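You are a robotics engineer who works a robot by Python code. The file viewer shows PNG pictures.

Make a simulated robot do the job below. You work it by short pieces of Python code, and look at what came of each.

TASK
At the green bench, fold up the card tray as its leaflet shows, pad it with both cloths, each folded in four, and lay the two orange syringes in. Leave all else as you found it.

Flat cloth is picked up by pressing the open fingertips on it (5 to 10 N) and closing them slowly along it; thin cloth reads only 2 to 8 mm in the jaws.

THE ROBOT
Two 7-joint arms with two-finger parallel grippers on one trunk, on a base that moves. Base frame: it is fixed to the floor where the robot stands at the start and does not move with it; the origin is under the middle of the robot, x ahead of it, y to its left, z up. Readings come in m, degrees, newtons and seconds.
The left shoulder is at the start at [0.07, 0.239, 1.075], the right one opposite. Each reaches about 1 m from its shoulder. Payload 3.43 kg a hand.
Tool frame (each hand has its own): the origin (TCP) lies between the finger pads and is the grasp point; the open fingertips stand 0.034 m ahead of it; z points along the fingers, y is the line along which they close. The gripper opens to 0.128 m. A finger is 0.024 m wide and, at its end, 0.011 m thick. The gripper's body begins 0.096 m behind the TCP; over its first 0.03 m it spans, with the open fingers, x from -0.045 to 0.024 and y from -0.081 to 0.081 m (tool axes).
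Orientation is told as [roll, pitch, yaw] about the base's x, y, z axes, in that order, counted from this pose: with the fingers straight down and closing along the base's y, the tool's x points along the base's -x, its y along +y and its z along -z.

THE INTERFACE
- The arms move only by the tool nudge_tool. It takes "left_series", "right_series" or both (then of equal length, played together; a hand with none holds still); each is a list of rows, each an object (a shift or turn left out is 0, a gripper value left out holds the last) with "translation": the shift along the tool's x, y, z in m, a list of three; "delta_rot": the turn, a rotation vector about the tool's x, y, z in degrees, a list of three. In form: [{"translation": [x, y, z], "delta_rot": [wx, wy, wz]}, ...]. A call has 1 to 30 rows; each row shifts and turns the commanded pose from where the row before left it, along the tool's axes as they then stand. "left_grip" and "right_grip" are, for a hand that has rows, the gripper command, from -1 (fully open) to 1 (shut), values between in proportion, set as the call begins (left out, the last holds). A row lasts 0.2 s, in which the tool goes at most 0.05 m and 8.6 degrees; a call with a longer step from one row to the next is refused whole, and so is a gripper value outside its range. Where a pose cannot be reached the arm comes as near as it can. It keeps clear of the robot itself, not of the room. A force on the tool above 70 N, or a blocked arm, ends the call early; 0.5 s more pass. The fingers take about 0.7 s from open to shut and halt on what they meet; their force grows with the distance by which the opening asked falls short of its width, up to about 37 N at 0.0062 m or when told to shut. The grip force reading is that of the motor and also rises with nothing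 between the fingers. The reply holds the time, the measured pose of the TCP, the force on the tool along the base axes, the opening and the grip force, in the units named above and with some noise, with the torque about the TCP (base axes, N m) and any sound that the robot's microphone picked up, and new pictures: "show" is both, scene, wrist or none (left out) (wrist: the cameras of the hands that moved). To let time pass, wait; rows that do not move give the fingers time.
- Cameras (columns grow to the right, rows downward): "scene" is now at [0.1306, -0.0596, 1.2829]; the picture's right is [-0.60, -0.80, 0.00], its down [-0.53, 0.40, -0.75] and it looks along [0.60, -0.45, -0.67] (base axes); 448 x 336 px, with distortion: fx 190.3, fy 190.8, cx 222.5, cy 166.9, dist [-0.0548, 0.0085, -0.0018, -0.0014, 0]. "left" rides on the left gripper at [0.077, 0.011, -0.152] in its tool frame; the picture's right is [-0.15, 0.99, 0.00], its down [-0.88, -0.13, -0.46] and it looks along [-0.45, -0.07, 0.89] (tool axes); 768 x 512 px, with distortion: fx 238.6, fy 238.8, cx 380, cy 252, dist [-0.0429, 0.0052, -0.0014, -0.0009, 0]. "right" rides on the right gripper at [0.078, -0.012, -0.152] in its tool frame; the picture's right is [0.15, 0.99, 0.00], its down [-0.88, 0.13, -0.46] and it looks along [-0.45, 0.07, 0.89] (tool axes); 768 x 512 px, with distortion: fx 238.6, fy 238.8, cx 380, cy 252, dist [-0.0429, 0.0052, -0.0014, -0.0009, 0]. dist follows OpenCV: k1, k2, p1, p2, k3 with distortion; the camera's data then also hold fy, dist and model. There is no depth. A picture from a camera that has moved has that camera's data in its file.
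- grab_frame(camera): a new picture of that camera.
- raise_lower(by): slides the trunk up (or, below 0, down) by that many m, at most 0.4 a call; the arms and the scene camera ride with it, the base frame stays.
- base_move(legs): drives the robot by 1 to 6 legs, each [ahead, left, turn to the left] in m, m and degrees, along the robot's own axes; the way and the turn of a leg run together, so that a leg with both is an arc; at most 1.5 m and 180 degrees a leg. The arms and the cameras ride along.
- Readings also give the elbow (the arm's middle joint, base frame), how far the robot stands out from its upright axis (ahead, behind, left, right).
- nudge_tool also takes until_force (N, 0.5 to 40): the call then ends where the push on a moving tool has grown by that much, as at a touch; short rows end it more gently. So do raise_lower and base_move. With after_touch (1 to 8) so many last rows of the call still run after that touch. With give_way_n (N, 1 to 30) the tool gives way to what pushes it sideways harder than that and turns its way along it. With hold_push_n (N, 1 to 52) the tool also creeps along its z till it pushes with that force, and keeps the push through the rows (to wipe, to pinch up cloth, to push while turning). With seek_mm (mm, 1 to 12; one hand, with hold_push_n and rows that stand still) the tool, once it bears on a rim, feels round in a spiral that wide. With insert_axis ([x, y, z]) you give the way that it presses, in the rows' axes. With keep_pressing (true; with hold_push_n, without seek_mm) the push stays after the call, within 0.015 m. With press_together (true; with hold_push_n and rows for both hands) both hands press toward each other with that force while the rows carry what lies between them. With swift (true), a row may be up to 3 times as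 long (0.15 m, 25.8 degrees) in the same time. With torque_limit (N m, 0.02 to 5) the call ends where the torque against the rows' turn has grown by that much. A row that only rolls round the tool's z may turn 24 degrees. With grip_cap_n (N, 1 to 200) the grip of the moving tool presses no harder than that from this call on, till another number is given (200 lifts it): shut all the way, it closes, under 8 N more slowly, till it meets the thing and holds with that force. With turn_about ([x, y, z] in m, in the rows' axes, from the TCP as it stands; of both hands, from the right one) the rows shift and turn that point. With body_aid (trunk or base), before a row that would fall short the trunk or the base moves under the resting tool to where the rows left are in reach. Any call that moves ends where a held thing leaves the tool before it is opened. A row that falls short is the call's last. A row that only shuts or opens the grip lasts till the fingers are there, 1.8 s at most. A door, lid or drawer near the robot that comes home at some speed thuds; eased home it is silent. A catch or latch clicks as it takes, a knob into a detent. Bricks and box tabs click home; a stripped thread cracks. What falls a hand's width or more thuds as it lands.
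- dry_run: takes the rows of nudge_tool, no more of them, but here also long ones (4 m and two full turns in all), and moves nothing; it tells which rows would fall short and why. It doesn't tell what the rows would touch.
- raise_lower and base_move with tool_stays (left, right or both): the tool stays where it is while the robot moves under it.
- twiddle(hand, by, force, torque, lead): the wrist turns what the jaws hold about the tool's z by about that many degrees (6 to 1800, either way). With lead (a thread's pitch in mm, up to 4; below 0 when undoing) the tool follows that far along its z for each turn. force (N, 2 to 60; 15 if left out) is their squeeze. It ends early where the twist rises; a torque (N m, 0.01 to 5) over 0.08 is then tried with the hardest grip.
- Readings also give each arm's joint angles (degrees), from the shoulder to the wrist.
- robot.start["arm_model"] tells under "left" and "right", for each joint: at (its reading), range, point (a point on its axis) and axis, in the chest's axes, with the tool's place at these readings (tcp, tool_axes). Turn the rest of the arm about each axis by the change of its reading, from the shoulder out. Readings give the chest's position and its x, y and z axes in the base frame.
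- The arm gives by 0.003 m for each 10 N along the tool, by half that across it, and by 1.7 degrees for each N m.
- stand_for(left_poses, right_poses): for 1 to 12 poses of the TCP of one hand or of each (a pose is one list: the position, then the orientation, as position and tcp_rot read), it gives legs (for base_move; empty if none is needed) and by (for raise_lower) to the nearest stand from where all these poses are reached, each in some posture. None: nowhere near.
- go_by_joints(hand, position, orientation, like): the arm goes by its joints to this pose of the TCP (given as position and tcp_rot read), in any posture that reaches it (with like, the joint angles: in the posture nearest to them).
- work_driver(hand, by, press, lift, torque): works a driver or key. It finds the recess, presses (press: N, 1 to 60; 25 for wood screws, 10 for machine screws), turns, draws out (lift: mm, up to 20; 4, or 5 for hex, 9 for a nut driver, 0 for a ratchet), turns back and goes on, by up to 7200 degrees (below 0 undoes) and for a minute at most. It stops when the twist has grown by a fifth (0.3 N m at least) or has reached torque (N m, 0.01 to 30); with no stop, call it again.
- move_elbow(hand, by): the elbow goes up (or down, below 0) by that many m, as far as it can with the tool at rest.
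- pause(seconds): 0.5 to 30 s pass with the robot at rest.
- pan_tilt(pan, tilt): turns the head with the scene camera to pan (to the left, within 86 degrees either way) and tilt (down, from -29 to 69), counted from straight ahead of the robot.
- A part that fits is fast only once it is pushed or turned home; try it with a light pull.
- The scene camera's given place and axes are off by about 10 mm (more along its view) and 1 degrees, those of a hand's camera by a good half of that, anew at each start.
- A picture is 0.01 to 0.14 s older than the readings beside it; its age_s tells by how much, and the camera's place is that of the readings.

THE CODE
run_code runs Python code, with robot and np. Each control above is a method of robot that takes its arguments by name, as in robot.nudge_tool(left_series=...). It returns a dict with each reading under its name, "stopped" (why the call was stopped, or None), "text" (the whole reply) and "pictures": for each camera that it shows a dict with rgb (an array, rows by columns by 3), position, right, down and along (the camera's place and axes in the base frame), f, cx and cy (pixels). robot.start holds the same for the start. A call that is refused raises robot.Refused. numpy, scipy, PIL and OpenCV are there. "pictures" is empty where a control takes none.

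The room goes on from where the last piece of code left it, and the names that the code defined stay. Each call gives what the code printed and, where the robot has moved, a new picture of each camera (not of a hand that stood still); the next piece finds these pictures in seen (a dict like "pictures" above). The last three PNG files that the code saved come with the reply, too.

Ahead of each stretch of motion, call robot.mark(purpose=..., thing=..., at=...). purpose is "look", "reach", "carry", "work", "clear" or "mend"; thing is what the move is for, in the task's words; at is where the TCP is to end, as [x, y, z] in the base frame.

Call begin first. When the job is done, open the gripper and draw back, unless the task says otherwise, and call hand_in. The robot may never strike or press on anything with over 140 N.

Request:
begin()

```text
The code runs in /workdir/runs/start0.
time_s: 0.0
left_position: [0.6577, -0.0112, 1.0228]
left_tcp_rot: [-0.1, 0.2, 0.0]
left_ft_force: [0.0, 0.0, 0.0]
left_moment: [0.0, 0.0, 0.0]
left_grip_width: 0.1281
left_finger_force: 0.1
left_joint angles: [108.4, 9.0, -91.4, 71.4, 107.0, -97.0, 63.2]
left_elbow: [0.476, 0.274, 1.21]
right_position: [0.3687, -0.4766, 0.981]
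right_tcp_rot: [0.0, 0.1, 0.0]
right_ft_force: [0.0, 0.0, 0.0]
right_moment: [0.0, 0.0, 0.0]
right_grip_width: 0.1281
right_finger_force: 0.1
right_joint angles: [12.1, 106.4, 1.8, 127.8, -68.8, 91.0, -143.5]
right_elbow: [0.076, -0.65, 1.201]
trunk travel left (down, up): [-0.556, 0.384]
robot x, y, heading: [0.0012, 0.0009, 0.0]
stands out: [0.71, 0.3, 0.34, 0.74]
chest position: [0.0036, -0.0022, 1.075]
chest axes: [[1.0, 0.0001, -0.0034], [-0.0001, 1.0, 0.0019], [0.0034, -0.0019, 1.0]]
head pan, tilt: [-36.8, 41.5]
at 0 s; pictures: scene, right, left
```

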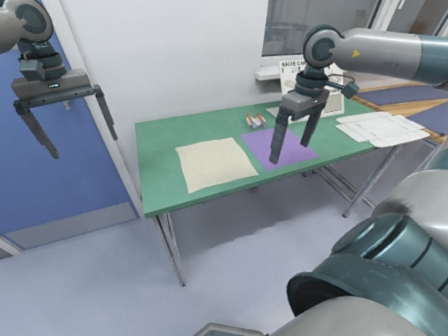

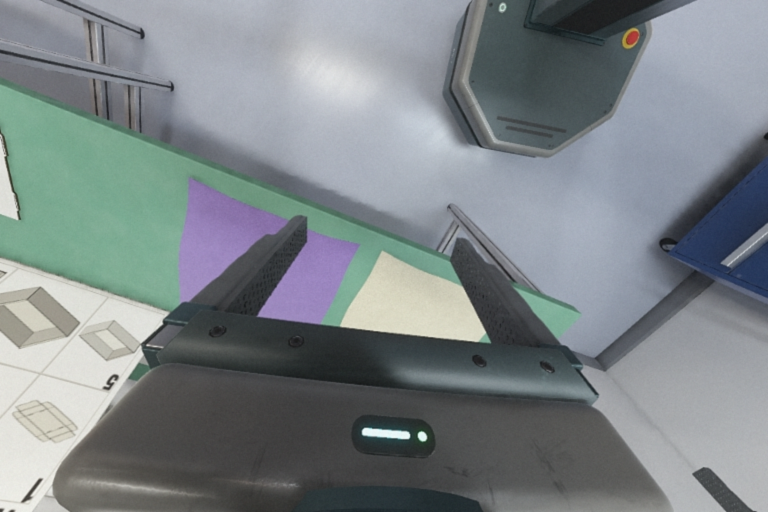

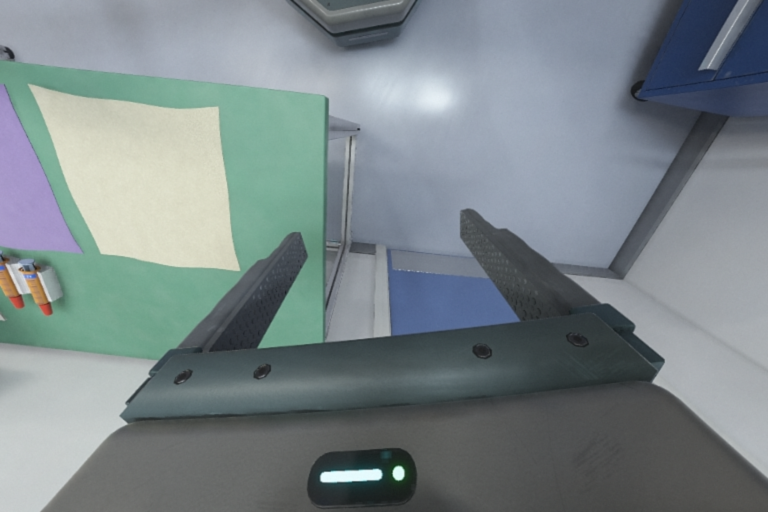

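```python
import json, os, cv2
from PIL import Image
s=robot.start
print([k for k in s.keys()])
print(s['arm_model'])
for c,p in s['pictures'].items():
    print(c,{k:(v if k!='rgb' else v.shape) for k,v in p.items()})
print(os.getcwd(), os.listdir('.'))
print([m for m in dir(robot) if not m.startswith('_')])
im=Image.fromarray(s['pictures']['scene']['rgb']); im.resize((448*3,336*3),Image.LANCZOS).save('a.png')
```

```text
['stopped', 'text', 'time_s', 'left_position', 'left_tcp_rot', 'left_ft_force', 'left_moment', 'left_grip_width', 'left_finger_force', 'left_joint angles', 'left_elbow', 'right_position', 'right_tcp_rot', 'right_ft_force', 'right_moment', 'right_grip_width', 'right_finger_force', 'right_joint angles', 'right_elbow', 'trunk travel left (down, up)', 'robot x, y, heading', 'stands out', 'chest position', 'chest axes', 'head pan, tilt', 'pictures', 'arm_model']
{'left': {'at': [108.44, 9.03, -91.42, 71.4, 106.97, -97.01, 63.18], 'range': [[-66.0, 170.0], [-23.0, 147.0], [-147.0, 147.0], [2.0, 144.0], [-164.0, 164.0], [-115.0, 115.0], [-172.0, 172.0]], 'point': [[0.0664, 0.1654, 0.0003], [0.0664, 0.2415, 0.0001], [0.1866, 0.2618, 0.0406], [0.4724, 0.2768, 0.1361], [0.5478, 0.1966, 0.1594], [0.6501, -0.0061, 0.1886], [0.6503, -0.0064, 0.1336]], 'axis': [[0.0, -1.0, 0.0019], [-0.3196, 0.0018, 0.9476], [-0.9358, -0.1575, -0.3153], [0.3158, 0.0226, -0.9485], [-0.4469, 0.8854, -0.1277], [-0.8927, -0.4506, -0.0003], [-0.0029, 0.005, 1.0]], 'slides': [False, False, False, False, False, False, False], 'tcp': [0.6508, -0.0073, -0.0474], 'tool_axes': [[-1.0, 0.0007, -0.0029], [0.0007, 1.0, -0.005], [0.0029, -0.005, -1.0]]}, 'right': {'at': [12.06, 106.39, 1.76, 127.81, -68.79, 91.02, -143.53], 'range': [[-66.0, 170.0], [-23.0, 147.0], [-147.0, 147.0], [2.0, 144.0],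 [-164.0, 164.0], [-115.0, 115.0], [-172.0, 172.0]], 'point': [[0.0664, -0.1612, 0.0009], [0.0664, -0.2374, 0.001], [0.0587, -0.3606, 0.0367], [0.0724, -0.6478, 0.1279], [0.1768, -0.6083, 0.142], [0.3607, -0.4721, 0.1466], [0.361, -0.4723, 0.0916]], 'axis': [[0.0, -1.0, 0.0019], [-0.9772, -0.0004, -0.2123], [-0.0599, -0.9588, 0.2777], [-0.2336, 0.2839, 0.93], [0.8035, 0.595, 0.0202], [-0.595, 0.8037, -0.0059], [0.0055, -0.0032, -1.0]], 'slides': [False, False, False, False, False, False, False], 'tcp': [0.362, -0.4729, -0.0894], 'tool_axes': [[-1.0, -0.0007, -0.0055], [-0.0007, 1.0, -0.0033], [0.0055, -0.0032, -1.0]]}}
scene {'position': array([ 0.1306, -0.0596,  1.2829]), 'right': array([-5.992e-01, -8.006e-01,  5.000e-04]), 'down': array([-0.5332,  0.3986, -0.7462]), 'along': array([ 0.5973, -0.4474, -0.6657]), 'f': 190.3, 'cx': 222.5, 'cy': 166.9, 'fy': 190.8, 'dist': array([-0.0548,  0.0085, -0.0018, -0.0014,  0.    ]), 'model': 'radial', 'age_s': 0.065, 'rgb': (336, 448, 3)}
right {'position': array([ 0.2917, -0.4891,  1.1331]), 'right': array([-0.1474,  0.989 ,  0.0014]), 'down': array([0.8807, 0.1307, 0.4553]), 'along': array([ 0.4501,  0.0684, -0.8904]), 'f': 238.6, 'cx': 380.0, 'cy': 252.0, 'fy': 238.8, 'dist': array([-0.0429,  0.0052, -0.0014, -0.0009,  0.    ]), 'model': 'radial', 'age_s': 0.093, 'rgb': (512, 768, 3)}
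left {'position': array([5.8030e-01, 7.0000e-04, 1.1746e+00]), 'right': array([ 0.1466,  0.9892, -0.001 ]), 'down': array([ 0.8821, -0.1302,  0.4528]), 'along': array([ 0.4477, -0.0672, -0.8917]), 'f': 238.6, 'cx': 380.0, 'cy': 252.0, 'fy': 238.8, 'dist': array([-0.0429,  0.0052, -0.0014, -0.0009,  0.    ]), 'model': 'radial', 'age_s': 0.079, 'rgb': (512, 768, 3)}
/workdir/runs/start0 ['now.json', '.link', '.new', '.mark', '.shown', 'printed.txt', 'pics']
['Refused', 'start']
at 0 s; pictures: a.png
```

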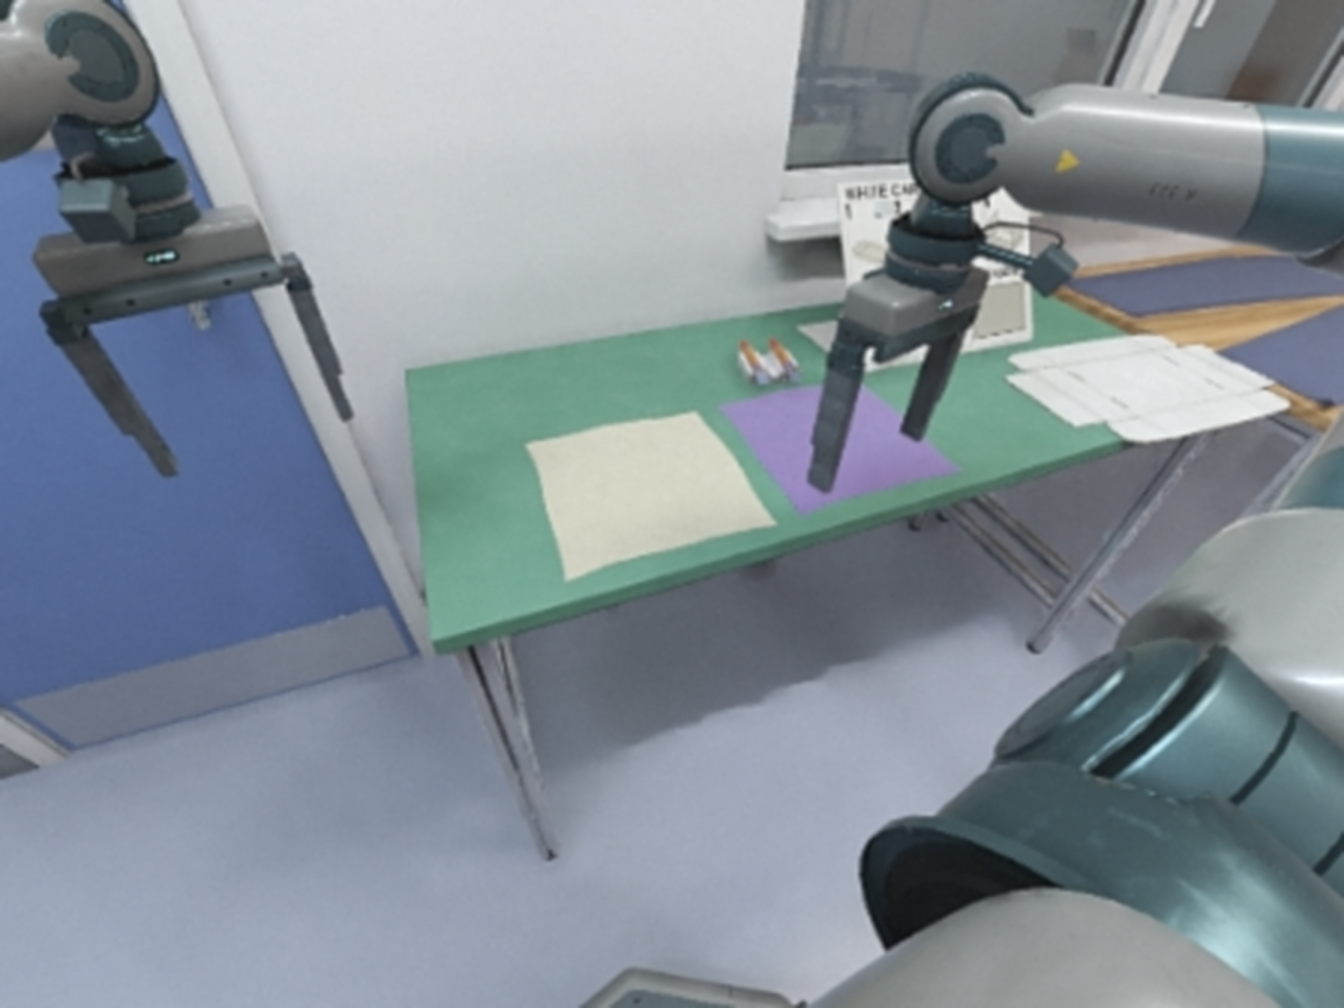

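```python
from scipy.spatial.transform import Rotation as Rot
np.set_printoptions(precision=4,suppress=True,linewidth=150)
def Kof(p): return np.array([[p['f'],0,p['cx']],[0,p.get('fy',p['f']),p['cy']],[0,0,1.]])
def Rc(p): 
    M=np.array([p['right'],p['down'],p['along']]).T
    u,_,vt=np.linalg.svd(M); return u@vt
def ray(p,uv):
    n=cv2.undistortPointsIter(np.array([[uv]],float),Kof(p),np.array(p['dist'],float),None,None,(cv2.TERM_CRITERIA_COUNT|cv2.TERM_CRITERIA_EPS,100,1e-9))[0,0]
    d=Rc(p)@np.array([n[0],n[1],1.]); return np.array(p['position']),d/np.linalg.norm(d)
def onz(p,uv,z):
    o,d=ray(p,uv); return o+d*(z-o[2])/d[2]
def proj(p,X):
    X=np.atleast_2d(np.array(X,float)); Xc=(X-p['position'])@Rc(p)
    uv,_=cv2.projectPoints(Xc.reshape(-1,1,3),np.zeros(3),np.zeros(3),Kof(p),np.array(p['dist'],float)); return uv.reshape(-1,2)
def tri(obs):
    A=np.zeros((3,3));b=np.zeros(3)
    for p,uv in obs:
        o,d=ray(p,uv);M=np.eye(3)-np.outer(d,d);A+=M;b+=M@o
    X=np.linalg.solve(A,b)
    return X,[round(float(np.linalg.norm(proj(p,X)[0]-uv)),1) for p,uv in obs]
P0=s['pictures']
sc,rr,ll=P0['scene'],P0['right'],P0['left']
print('bench corner',tri([(sc,(433/3,644/3)),(rr,(580,313)),(ll,(327,96))]))
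print('cream near-left',tri([(sc,(566/3,579/3)),(ll,(219,107))]))
print('cream near-right',tri([(sc,(776/3,524/3)),(rr,(382,251)),(ll,(29,84))]))
print('cream far-left',tri([(sc,(527/3,445/3)),(ll,(240,270))]))
print('cream far-right',tri([(sc,(697/3,412/3)),(ll,(101,253))]))
print('purple near-left',tri([(sc,(803/3,514/3)),(rr,(359,245))]))
print('purple near-right',tri([(sc,(961/3,470/3)),(rr,(190,177))]))
print('purple far-left',tri([(sc,(720/3,408/3)),(ll,(83,253))]))
```

```text
bench corner (array([ 0.5308, -0.0667,  0.7991]), [0.5, 2.7, 4.5])
cream near-left (array([ 0.5169, -0.2108,  0.8107]), [0.8, 1.9])
cream near-right (array([ 0.448 , -0.4597,  0.8083]), [0.7, 3.6, 2.7])
cream far-left (array([ 0.7654, -0.2878,  0.8081]), [0.7, 1.8])
cream far-right (array([ 0.695 , -0.5383,  0.8036]), [0.2, 0.6])
purple near-left (array([ 0.4436, -0.4979,  0.808 ]), [1.4, 3.3])
purple near-right (array([ 0.3775, -0.7411,  0.8015]), [1.6, 5.1])
purple far-left (array([ 0.6911, -0.5821,  0.7974]), [0.0, 0.1])
at 0 s; pictures: none, as the robot has not moved
```

```python
def topview(p,z,c,size,res=0.001,yaw=0):
    # image up = +x(dir yaw), image left = +y
    w,h=int(size[0]/res),int(size[1]/res)
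    u,v=np.meshgrid(np.arange(w),np.arange(h))
    a=np.radians(yaw); ex=np.array([np.cos(a),np.sin(a)]); ey=np.array([-np.sin(a),np.cos(a)])
    XY=np.array(c)[None,None]+(h/2-v)[...,None]*res*ex+(w/2-u)[...,None]*res*ey
    X=np.dstack([XY,np.full(u.shape,z)]).reshape(-1,3)
    Xc=(X-p['position'])@Rc(p)
    x=Xc[:,0]/Xc[:,2];y=Xc[:,1]/Xc[:,2];r2=x*x+y*y
    k1,k2,p1,p2,k3=p['dist']
    rad=1+k1*r2+k2*r2**2+k3*r2**3
    xd=x*rad+2*p1*x*y+p2*(r2+2*x*x); yd=y*rad+p1*(r2+2*y*y)+2*p2*x*y
    mx=(p['f']*xd+p['cx']);my=(p.get('fy',p['f'])*yd+p['cy'])
    bad=(Xc[:,2]<0.01)|(r2>6); mx[bad]=-10;my[bad]=-10
    return cv2.remap(p['rgb'],mx.reshape(h,w).astype('f4'),my.reshape(h,w).astype('f4'),cv2.INTER_CUBIC)
def save(a,n): Image.fromarray(a).save(n)
save(topview(sc,0.803,(0.55,-0.75),(1.7,1.0),0.00125),'a.png')
for n,uv in dict(FL=(407,369),NL=(433,644),near2=(1128,443),FR=(1060,290),card1=(1006,378),card2=(1168,336),card3=(1290,402),card4=(1135,442),leafL=(868,370),leafR=(1033,338)).items():
    print(n,onz(sc,np.array(uv)/3,0.803))
```

```text
FL [ 1.1026 -0.2258  0.803 ]
NL [ 0.5294 -0.0672  0.803 ]
near2 [ 0.2529 -1.0059  0.803 ]
FR [ 0.5989 -1.5263  0.803 ]
card1 [ 0.465  -1.0344  0.803 ]
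card2 [ 0.3544 -1.4756  0.803 ]
card3 [ 0.1268 -1.3749  0.803 ]
card4 [ 0.2474 -1.0177  0.803 ]
leafL [ 0.6238 -0.8599  0.803 ]
leafR [ 0.5138 -1.2278  0.803 ]
at 0 s; pictures: a.png
```

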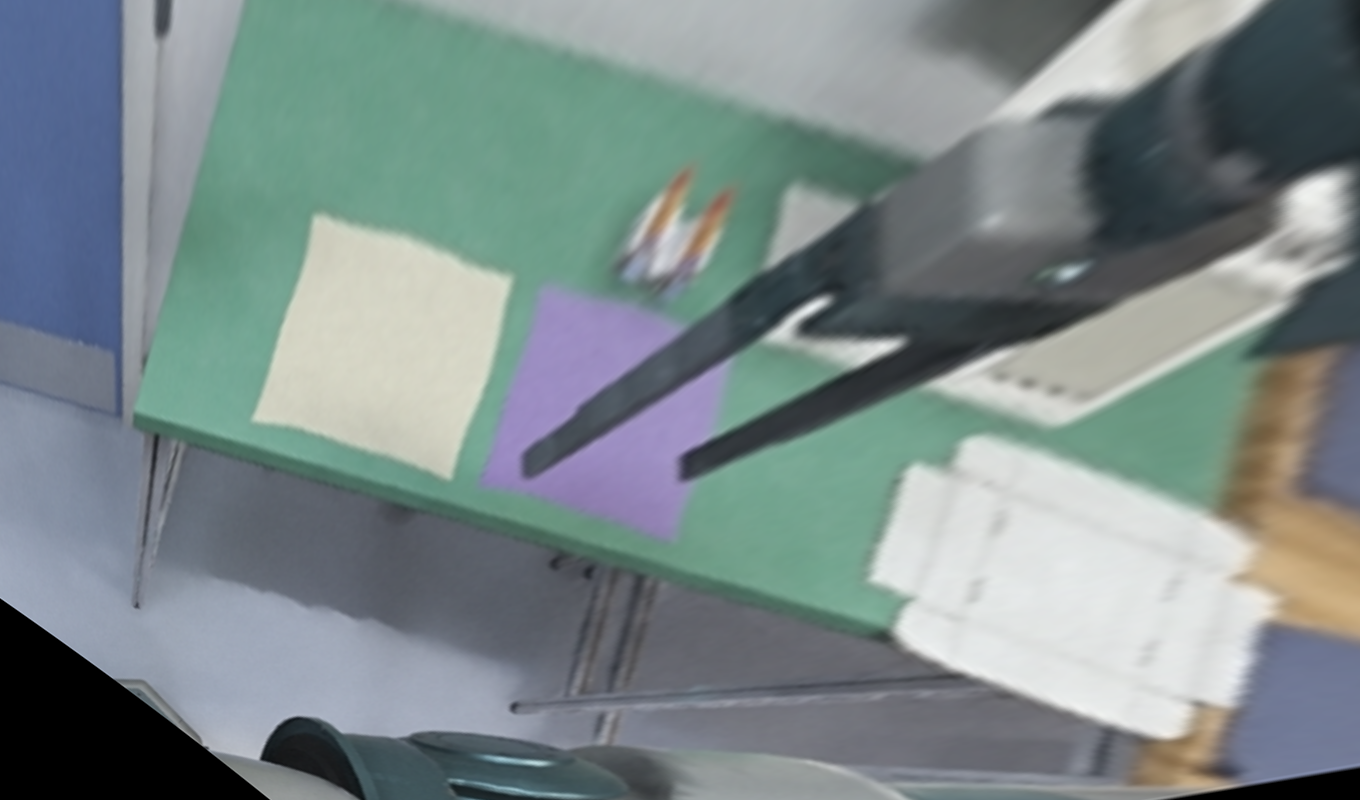

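```python
robot.mark(purpose="look",thing="card tray and the floor beside the bench",at=list(s['right_position']))
r=robot.pan_tilt(pan=-80,tilt=35)
print(r['text'])
p=r['pictures']['scene']; scR=p
Image.fromarray(p['rgb']).resize((448*3,336*3),Image.LANCZOS).save('a.png')
```

```text
time_s: 1.5
left_position: [0.6578, -0.0114, 1.0229]
left_tcp_rot: [0.0, 0.3, 0.0]
left_ft_force: [0.1, 0.1, -0.4]
left_moment: [-0.02, 0.02, 0.0]
left_grip_width: 0.1281
left_finger_force: 0.0
left_joint angles: [108.4, 8.9, -91.4, 71.3, 107.0, -97.1, 63.1]
left_elbow: [0.477, 0.274, 1.21]
right_position: [0.3684, -0.4763, 0.9808]
right_tcp_rot: [0.1, 0.1, 0.0]
right_ft_force: [0.2, 0.1, 0.0]
right_moment: [-0.01, 0.03, 0.0]
right_grip_width: 0.1281
right_finger_force: 0.1
right_joint angles: [12.0, 106.4, 1.8, 127.8, -68.7, 91.0, -143.5]
right_elbow: [0.077, -0.65, 1.201]
trunk travel left (down, up): [-0.556, 0.384]
robot x, y, heading: [0.0012, 0.0009, 0.0]
stands out: [0.71, 0.3, 0.34, 0.74]
chest position: [0.0036, -0.0022, 1.075]
chest axes: [[1.0, 0.0001, -0.0034], [-0.0001, 1.0, 0.0019], [0.0034, -0.0019, 1.0]]
head pan, tilt: [-80.0, 35.0]
at 2 s; pictures: scene, a.png
```

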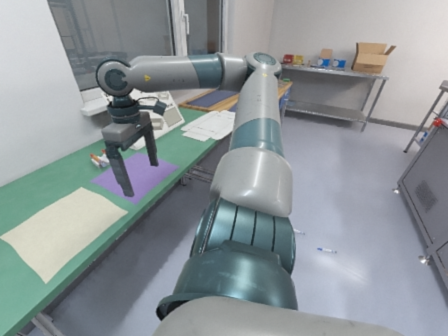

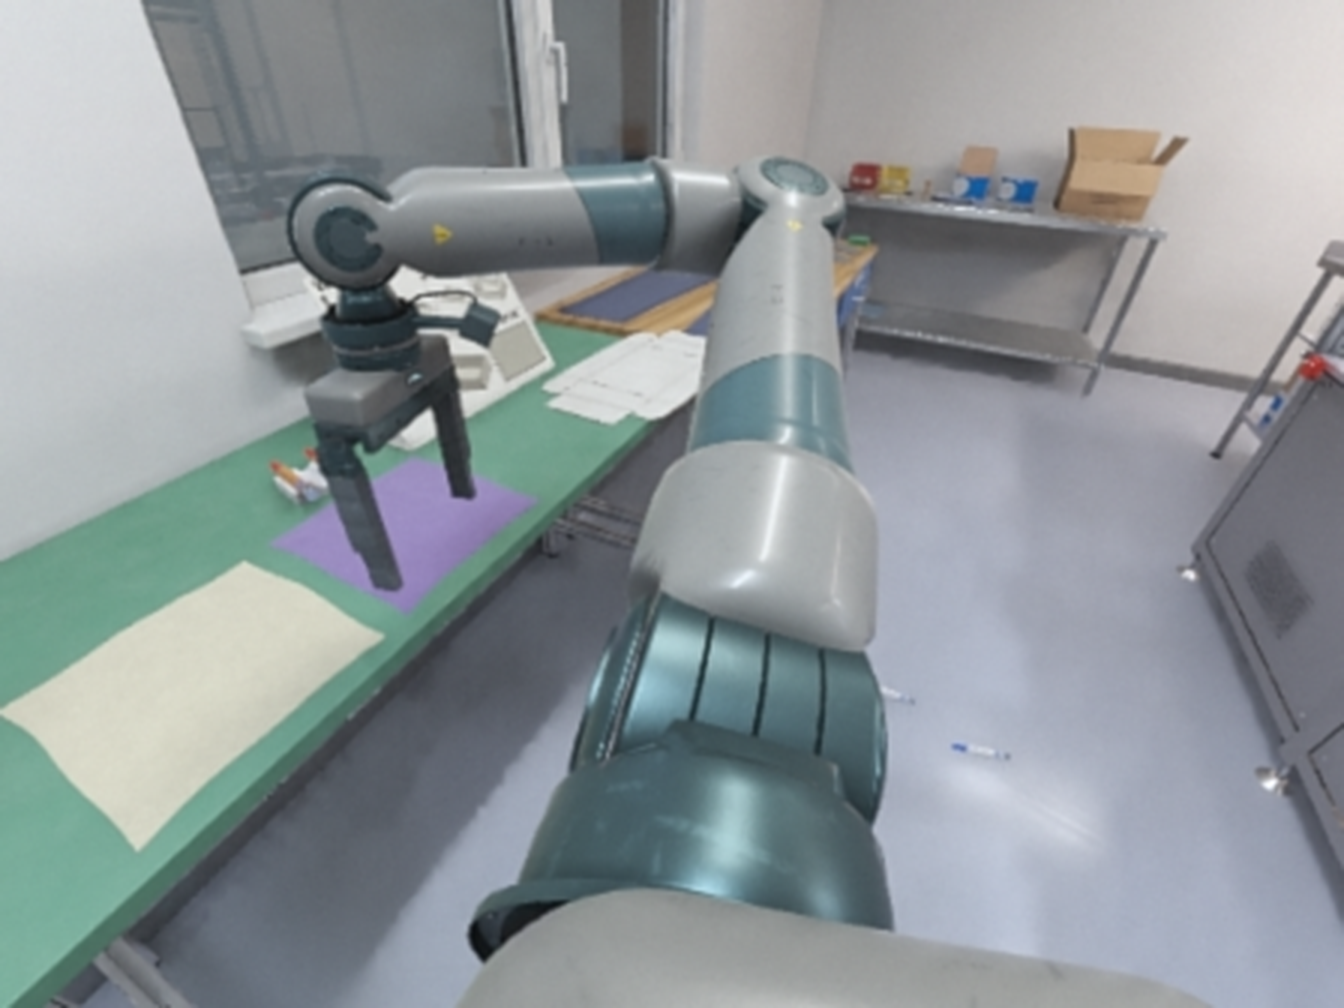

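```python
for n,uv in dict(pen1a=(952,747),pen1b=(1010,757),pen2a=(884,691),pen2b=(915,702),cab1=(1272,785),cab2=(1189,575),leg=(550,555),shelfleg=(1087,393)).items():
    print(n,onz(scR,np.array(uv)/3,0.005))
for n,uv in dict(a=(385,636),b=(137,850),c=(405,613),d=(538,500),e=(645,419),f=(547,404),g=(613,423),h=(668,332)).items():
    print(n,onz(scR,np.array(uv)/3,0.803))
save(topview(rr,0.0,(0.0,-0.4),(2.4,1.6),0.002),'a.png')
save(topview(scR,0.0,(-0.2,-1.2),(2.4,1.6),0.002),'b.png')
print(onz(rr,(452,100),0.15),onz(rr,(484,150),0.15),onz(rr,(548,150),0.15),onz(rr,(615,110),0.15),onz(rr,(650,30),0.15),onz(rr,(470,5),0.15))
```

```text
pen1a [-0.4924 -0.9866  0.005 ]
pen1b [-0.6302 -0.9796  0.005 ]
pen2a [-0.3436 -1.1312  0.005 ]
pen2b [-0.4217 -1.1083  0.005 ]
cab1 [-1.2521 -0.9911  0.005 ]
cab2 [-1.4679 -1.7803  0.005 ]
leg [ 0.7287 -1.5102  0.005 ]
shelfleg [-1.7515 -3.3448  0.005 ]
a [ 0.4587 -0.4702  0.803 ]
b [ 0.5332 -0.2183  0.803 ]
c [ 0.4553 -0.507   0.803 ]
d [ 0.3823 -0.7549  0.803 ]
e [ 0.2787 -1.041   0.803 ]
f [ 0.4816 -1.0696  0.803 ]
g [ 0.3336 -1.0147  0.803 ]
h [ 0.3206 -1.5297  0.803 ]
[ 0.1537 -0.2498  0.15  ] [ 0.2946 -0.0822  0.15  ] [0.2529 0.1684 0.15  ] [0.079  0.3618 0.15  ] [-0.1556  0.3513  0.15  ] [-0.1073 -0.2621  0.15  ]
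at 2 s; pictures: a.png, b.png
```

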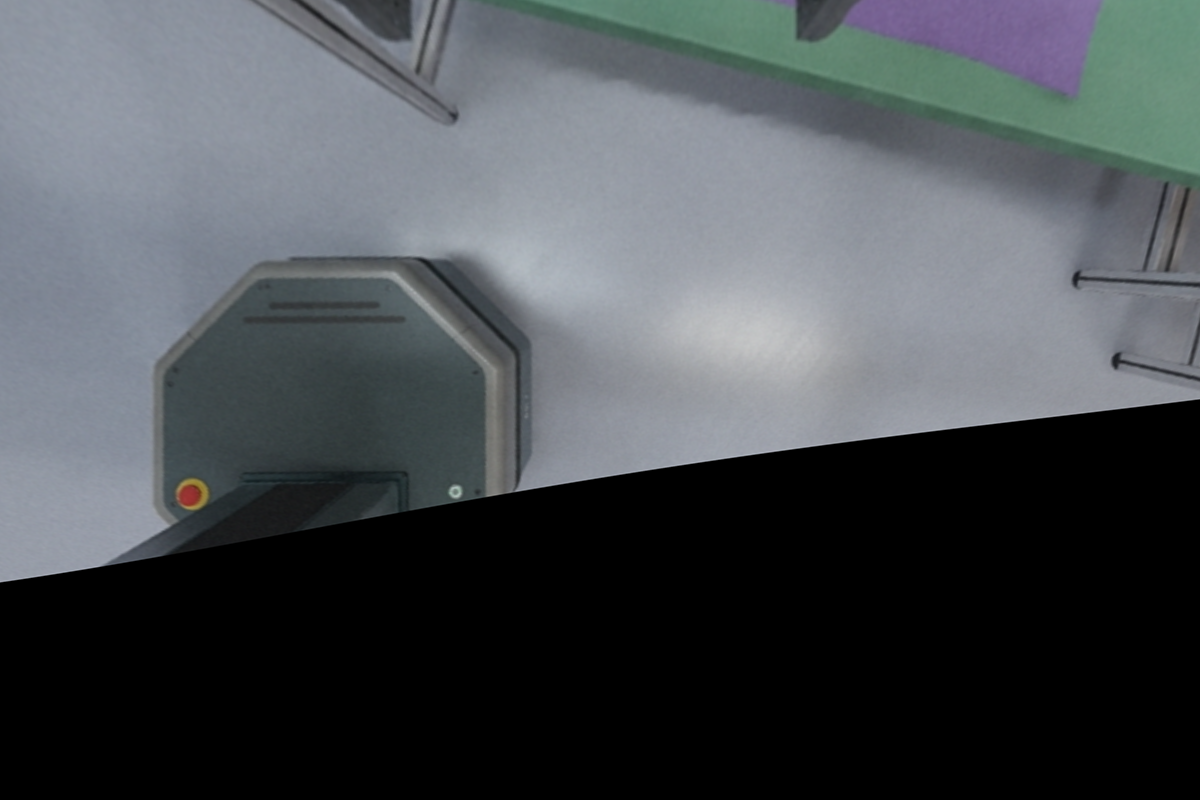

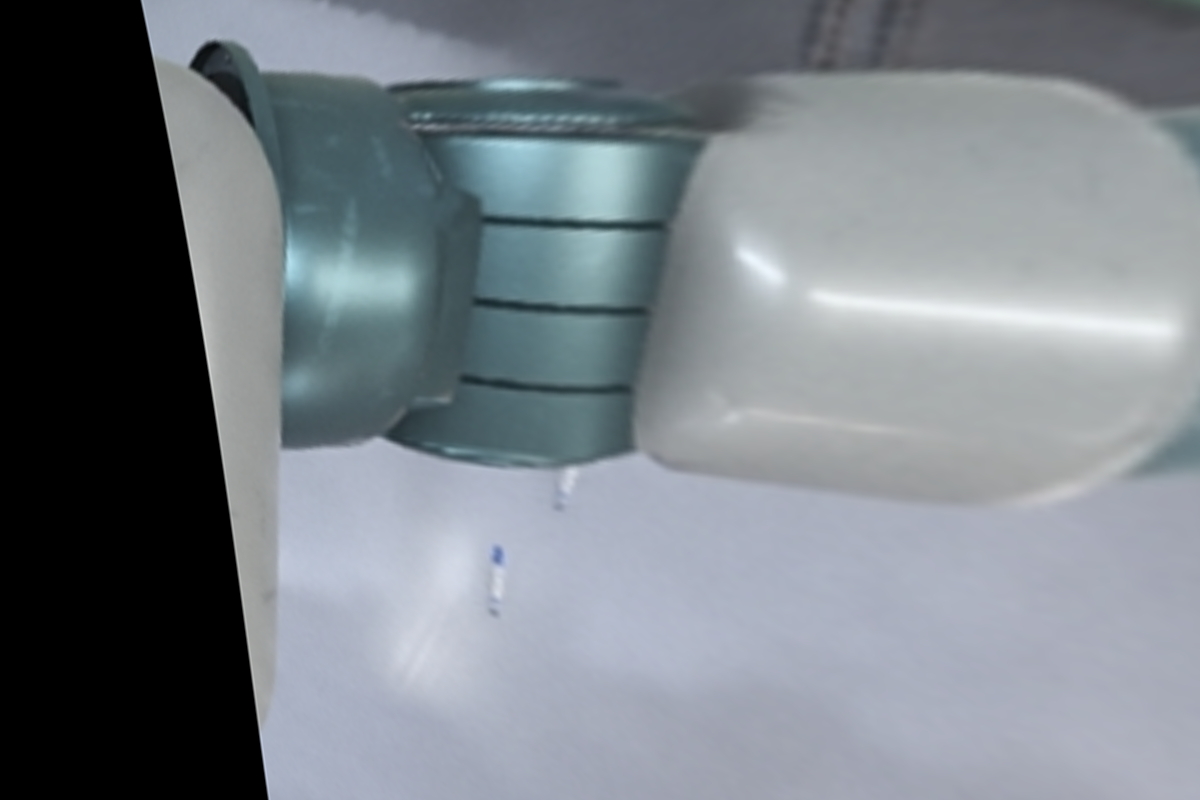

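```python
TH=np.radians(-16.4)
def mkB(TH): return np.array([[np.cos(TH),-np.sin(TH),0],[np.sin(TH),np.cos(TH),0],[0,0,1]])
B=mkB(TH)
def toB(X): return np.array(X)@B
def frB(X): return np.array(X)@B.T
def onplaneB(p,uv,ax,val):
    o,d=ray(p,uv);o=toB(o);d=toB(d);return o+d*(val-o[ax])/d[ax]
print('leaflet top left',onplaneB(sc,(838/3,183/3),1,-0.648))
for n,X in dict(p1=(-0.4924,-0.9866,0),p1b=(-0.63,-0.98,0),p2=(-0.3436,-1.1312,0),p2b=(-0.42,-1.108,0),c1=(0.465,-1.0344,0),c2=(0.3544,-1.4756,0),c3=(0.1268,-1.3749,0),c4=(0.2474,-1.0177,0),e1=(0.5308,-0.0667,0),e2=(0.2529,-1.0059,0),pur=(0.3775,-0.7411,0)).items(): print(n,toB(X))
print([toB(onz(rr,uv,0.803)) for uv in [(0,81),(200,160),(400,239),(580,311)]])
print([toB(onz(ll,uv,0.803)) for uv in [(0,62),(160,78),(327,97),(324,300)]])
```

```text
leaflet top left [ 1.0179 -0.648   1.0574]
p1 [-0.1938 -1.0855  0.    ]
p1b [-0.3277 -1.118   0.    ]
p2 [-0.0102 -1.1822  0.    ]
p2b [-0.0901 -1.1815  0.    ]
c1 [ 0.7381 -0.861   0.    ]
c2 [ 0.7566 -1.3155  0.    ]
c3 [ 0.5098 -1.2832  0.    ]
c4 [ 0.5247 -0.9064  0.    ]
e1 [0.528  0.0859 0.    ]
e2 [ 0.5266 -0.8936  0.    ]
pur [ 0.5714 -0.6044  0.    ]
[array([ 0.5544, -0.8288,  0.803 ]), array([ 0.5472, -0.5895,  0.803 ]), array([ 0.5381, -0.2972,  0.803 ]), array([0.5268, 0.0734, 0.803 ])]
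[array([ 0.5357, -0.3464,  0.803 ]), array([ 0.5289, -0.1336,  0.803 ]), array([0.5244, 0.0885, 0.803 ]), array([0.8629, 0.0965, 0.803 ])]
at 2 s; pictures: none, as the robot has not moved
```

```python
TH=np.radians(-15.2);B=mkB(TH)
def leg_to(r,xy,hd):
    x,y,h=r['robot x, y, heading']; d=np.array(xy)-[x,y]; th=np.radians(hd-h); a=np.radians(h)+th/2
    k=1 if abs(th)<1e-6 else (th/2)/np.sin(th/2)
    return [float(k*(np.cos(a)*d[0]+np.sin(a)*d[1])),float(k*(-np.sin(a)*d[0]+np.cos(a)*d[1])),float(hd-h)]
tgt=frB([0.11,-0.62,0])[:2]
lg=leg_to(r,tgt,-15.2);print(tgt,lg)
robot.mark(purpose="reach",thing="card tray",at=list(frB([0.48,-1.1,0.98])))
r=robot.base_move(legs=[lg])
print(r['text'])
r=robot.pan_tilt(pan=-20,tilt=38)
```

```text
[-0.0564 -0.6272] [0.026040615231813814, -0.6320043311188258, -15.2]
time_s: 5.6
left_position: [0.573, -0.8029, 1.0229]
left_tcp_rot: [0.0, 0.3, -15.5]
left_ft_force: [-0.1, 0.1, 0.0]
left_moment: [-0.03, -0.02, -0.01]
left_grip_width: 0.1281
left_finger_force: 0.1
left_joint angles: [108.4, 8.9, -91.4, 71.2, 107.0, -97.1, 63.1]
left_elbow: [0.475, -0.479, 1.21]
right_position: [0.1704, -1.1741, 0.9808]
right_tcp_rot: [0.1, 0.1, -15.4]
right_ft_force: [-0.1, 0.1, 0.2]
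right_moment: [-0.03, -0.02, -0.01]
right_grip_width: 0.1281
right_finger_force: 0.0
right_joint angles: [12.1, 106.3, 1.8, 127.7, -68.7, 91.1, -143.6]
right_elbow: [-0.157, -1.263, 1.201]
trunk travel left (down, up): [-0.556, 0.384]
robot x, y, heading: [-0.0589, -0.6128, -15.4]
stands out: [0.71, 0.3, 0.34, 0.74]
chest position: [-0.0549, -0.6191, 1.075]
chest axes: [[0.9638, -0.2667, -0.0033], [0.2667, 0.9638, 0.0023], [0.0026, -0.0031, 1.0]]
head pan, tilt: [-80.0, 35.0]
at 7 s; pictures: scene, right, left
```

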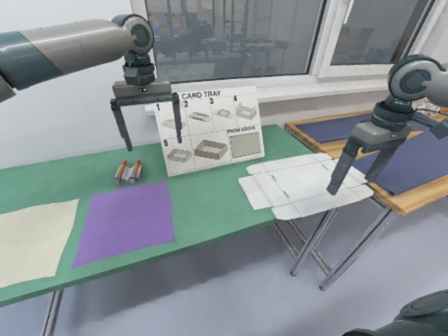

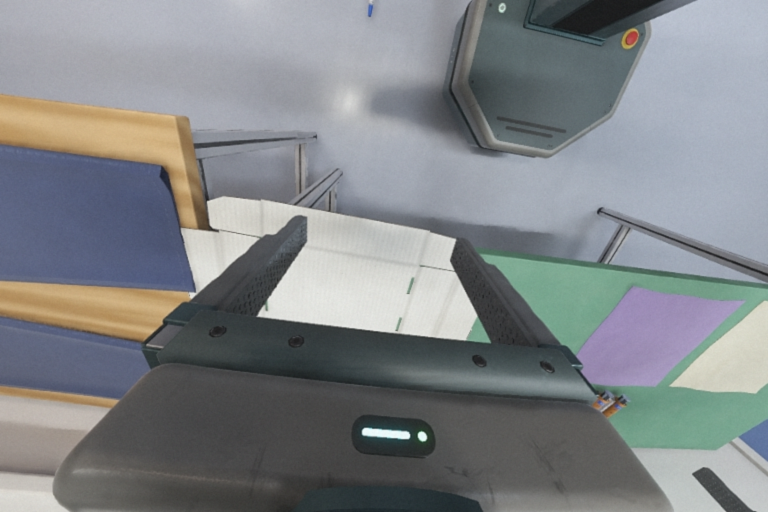

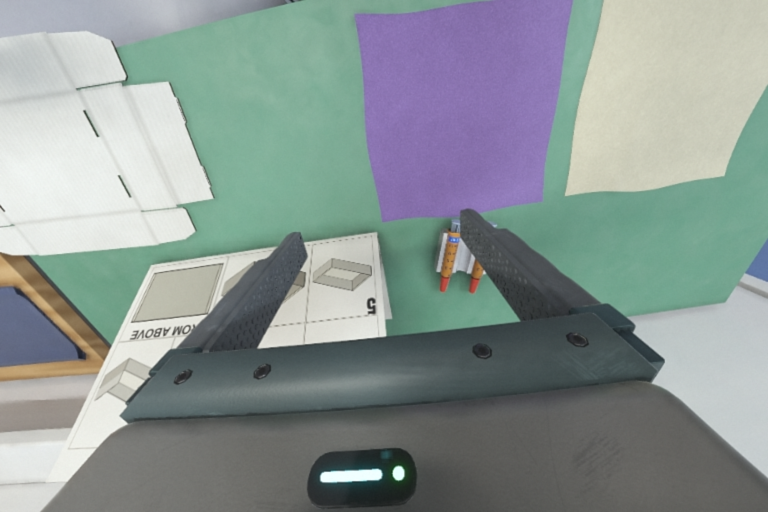

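```python
def avg(cam,n=6):
    ps=[robot.grab_frame(camera=cam) for _ in range(n)]
    ps=[q['pictures'][cam] for q in ps]
    p=dict(ps[-1]); p['rgb']=np.mean([q['rgb'].astype(float) for q in ps],0).round().astype('u1')
    for k in ['position','right','down','along']: p[k]=np.mean([q[k] for q in ps],0)
    return p
S1=avg('scene',10);R1=avg('right');L1=avg('left')
def crop(p,x0,y0,x1,y1,k,name,grid=False):
    a=p['rgb'] if isinstance(p,dict) else p
    im=Image.fromarray(a[y0:y1,x0:x1]).resize((int((x1-x0)*k),int((y1-y0)*k)),Image.BICUBIC); im.save(name)
crop(S1,140,75,280,185,9,'a.png')
def tv(p,z,cB,size,res=0.0005): return topview(p,z,frB([cB[0],cB[1],0])[:2],size,res,np.degrees(TH))
save(tv(L1,0.805,(0.68,-1.05),(0.7,0.5)),'b.png')
save(tv(R1,0.805,(0.68,-1.05),(0.7,0.5)),'c.png')
```

```text
at 7 s; pictures: a.png, b.png, c.png
```

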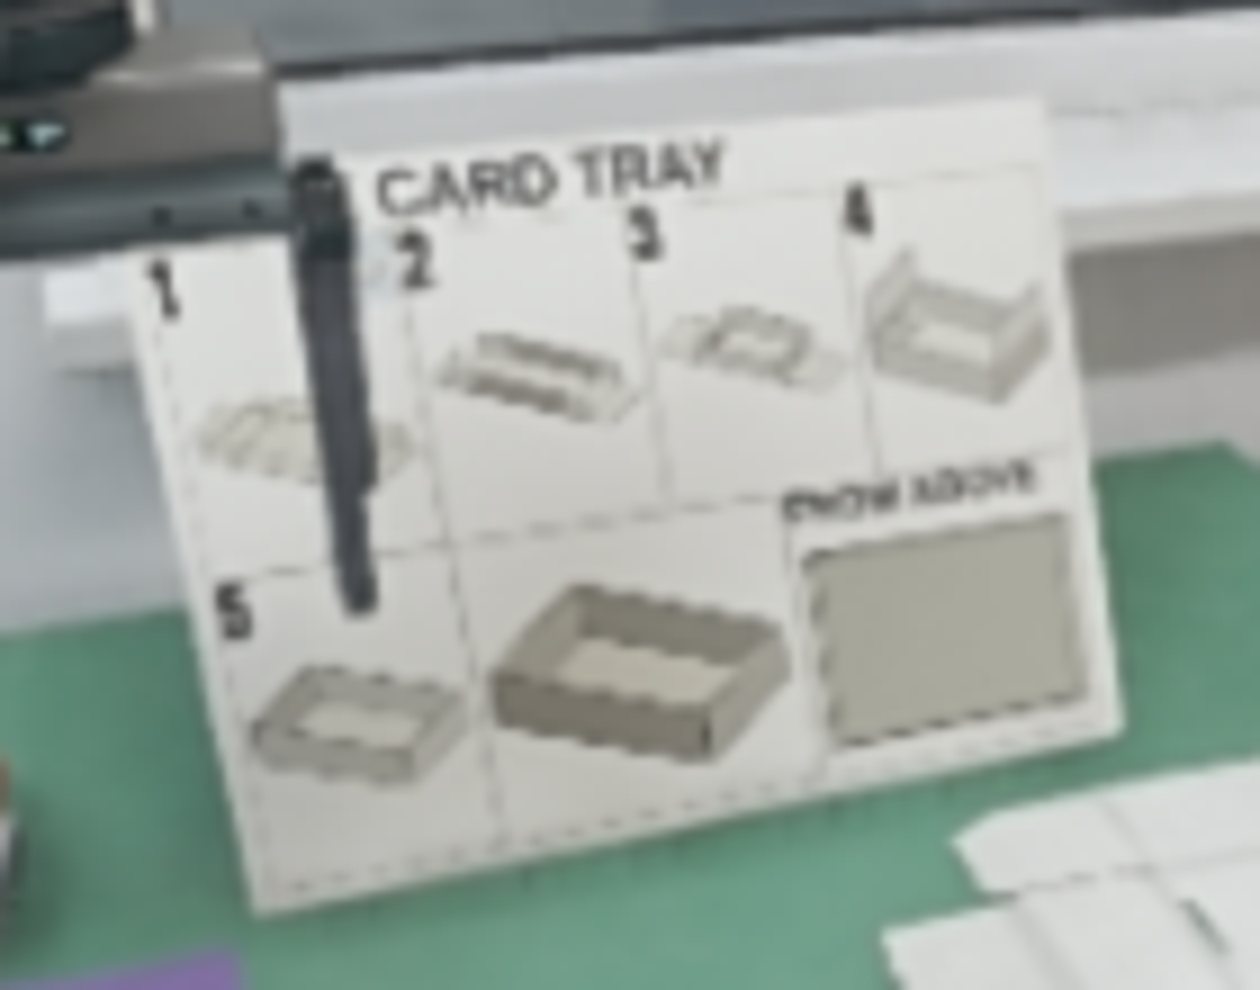

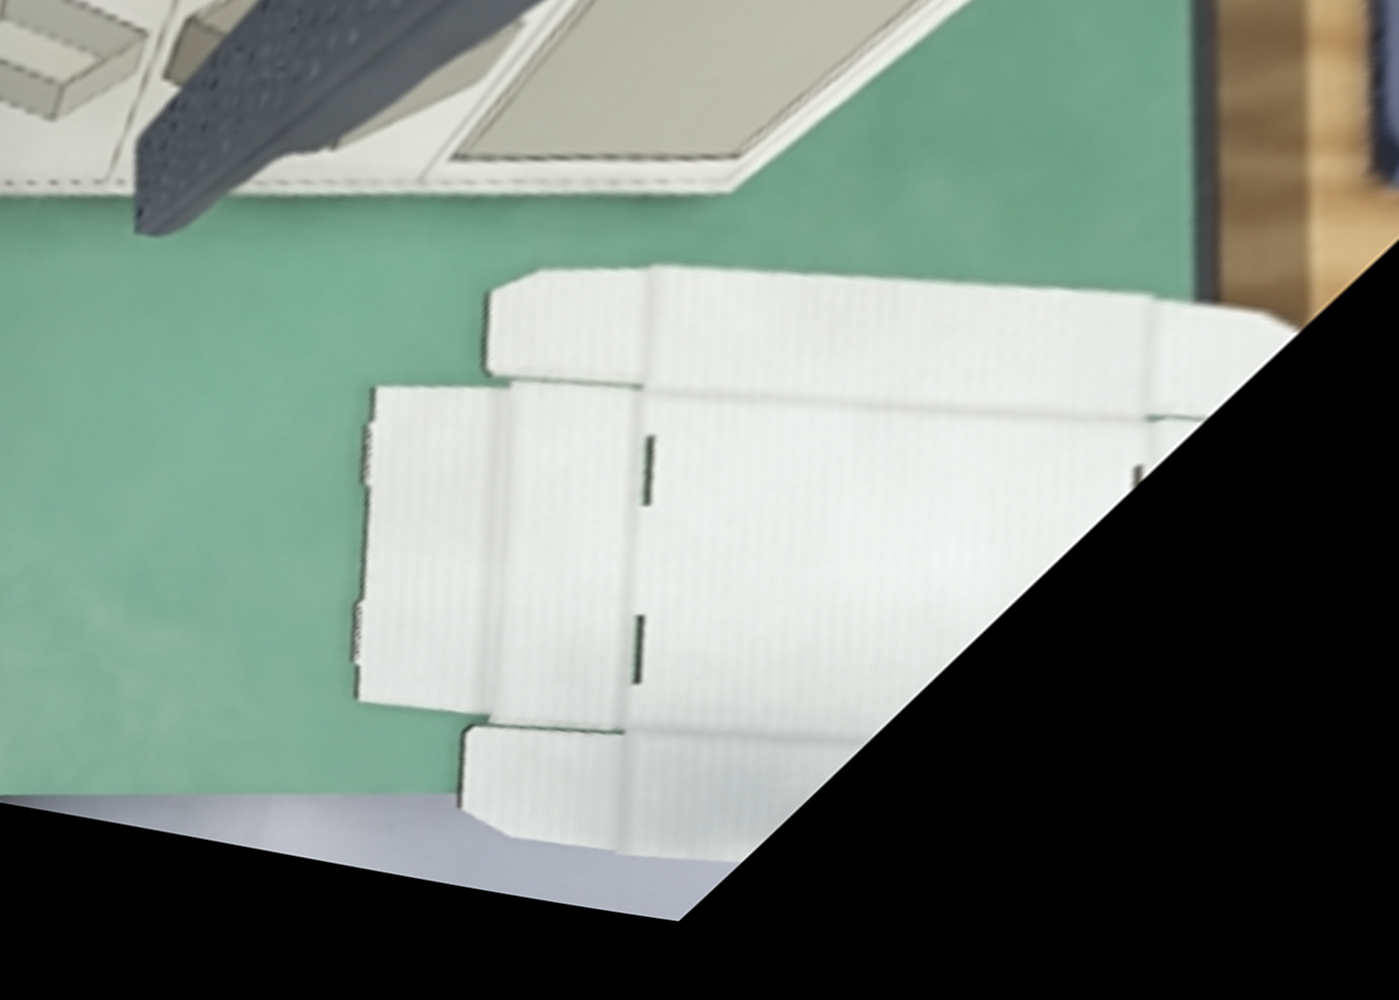

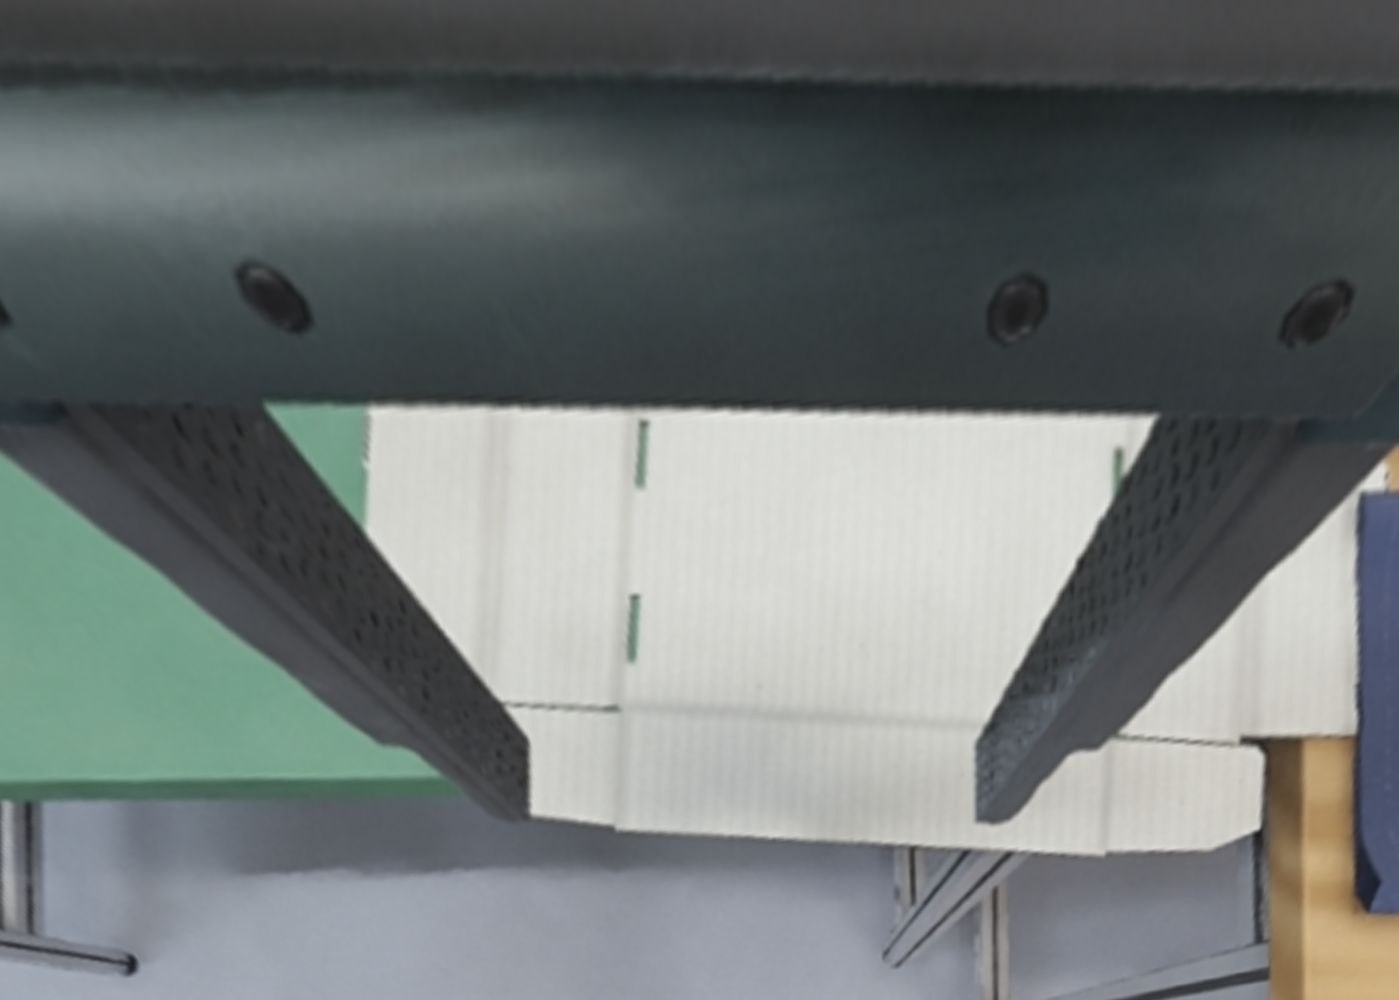

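```python
R0=np.diag([-1.,1,-1])
def rpy2R(rpy): return Rot.from_euler('xyz',rpy,degrees=True).as_matrix()@R0
def R2rpy(R): return Rot.from_matrix(R@R0.T).as_euler('xyz',degrees=True)
def pose(r,h): return np.array(r[h+'_position']),rpy2R(r[h+'_tcp_rot'])
rN=robot.grab_frame(camera='left'); print(rN.keys()); print(rN['text'])
ims=[]
for h,p in (('left',L1),('right',R1)):
    t,R=pose(r,h)
    print(h,'cam in tool',(p['position']-t)@R, R.T@Rc(p))
    pts=[(x,y,0.034) for y in(-0.064,0.064) for x in (-0.012,0.012)]
    uv=proj(p,np.array(pts)@R.T+t); print(uv)
    k=8
    row=[]
    for j in (0,2):
        c=uv[j:j+2].mean(0).astype(int); x0,y0=c[0]-40,c[1]-30
        a=cv2.resize(p['rgb'][y0:y0+70,x0:x0+80],None,fx=k,fy=k,interpolation=cv2.INTER_CUBIC)
        for q in uv[j:j+2]: cv2.circle(a,(int((q[0]-x0+.5)*k),int((q[1]-y0+.5)*k)),4,(255,0,0),-1)
        row.append(a); print(x0,y0)
    ims.append(np.hstack(row))
save(np.vstack(ims),'a.png')
print('pen',toB(onz(R1,(370,16),0.008)),toB(onz(R1,(372,0),0.008)))
```

```text
dict_keys(['stopped', 'text', 'taken', 'pictures'])
taken
left cam in tool [ 0.0781  0.0116 -0.1516] [[-0.146  -0.8803 -0.4515]
 [ 0.9893 -0.1302 -0.0661]
 [-0.0006 -0.4563  0.8898]]
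[[310.3511 257.0021]
 [302.4669 232.1346]
 [456.1356 237.6313]
 [456.0357 210.633 ]]
266 214
416 194
right cam in tool [ 0.0769 -0.0121 -0.152 ] [[ 0.1462 -0.8806 -0.4507]
 [ 0.9893  0.1299  0.0672]
 [-0.0007 -0.4557  0.8901]]
[[304.2043 236.4549]
 [304.3382 209.3242]
 [450.0847 255.8552]
 [457.9664 230.941 ]]
264 192
414 213
pen [ 0.0243 -1.1861  0.008 ] [-0.021  -1.1847  0.008 ]
at 7 s; pictures: a.png
```

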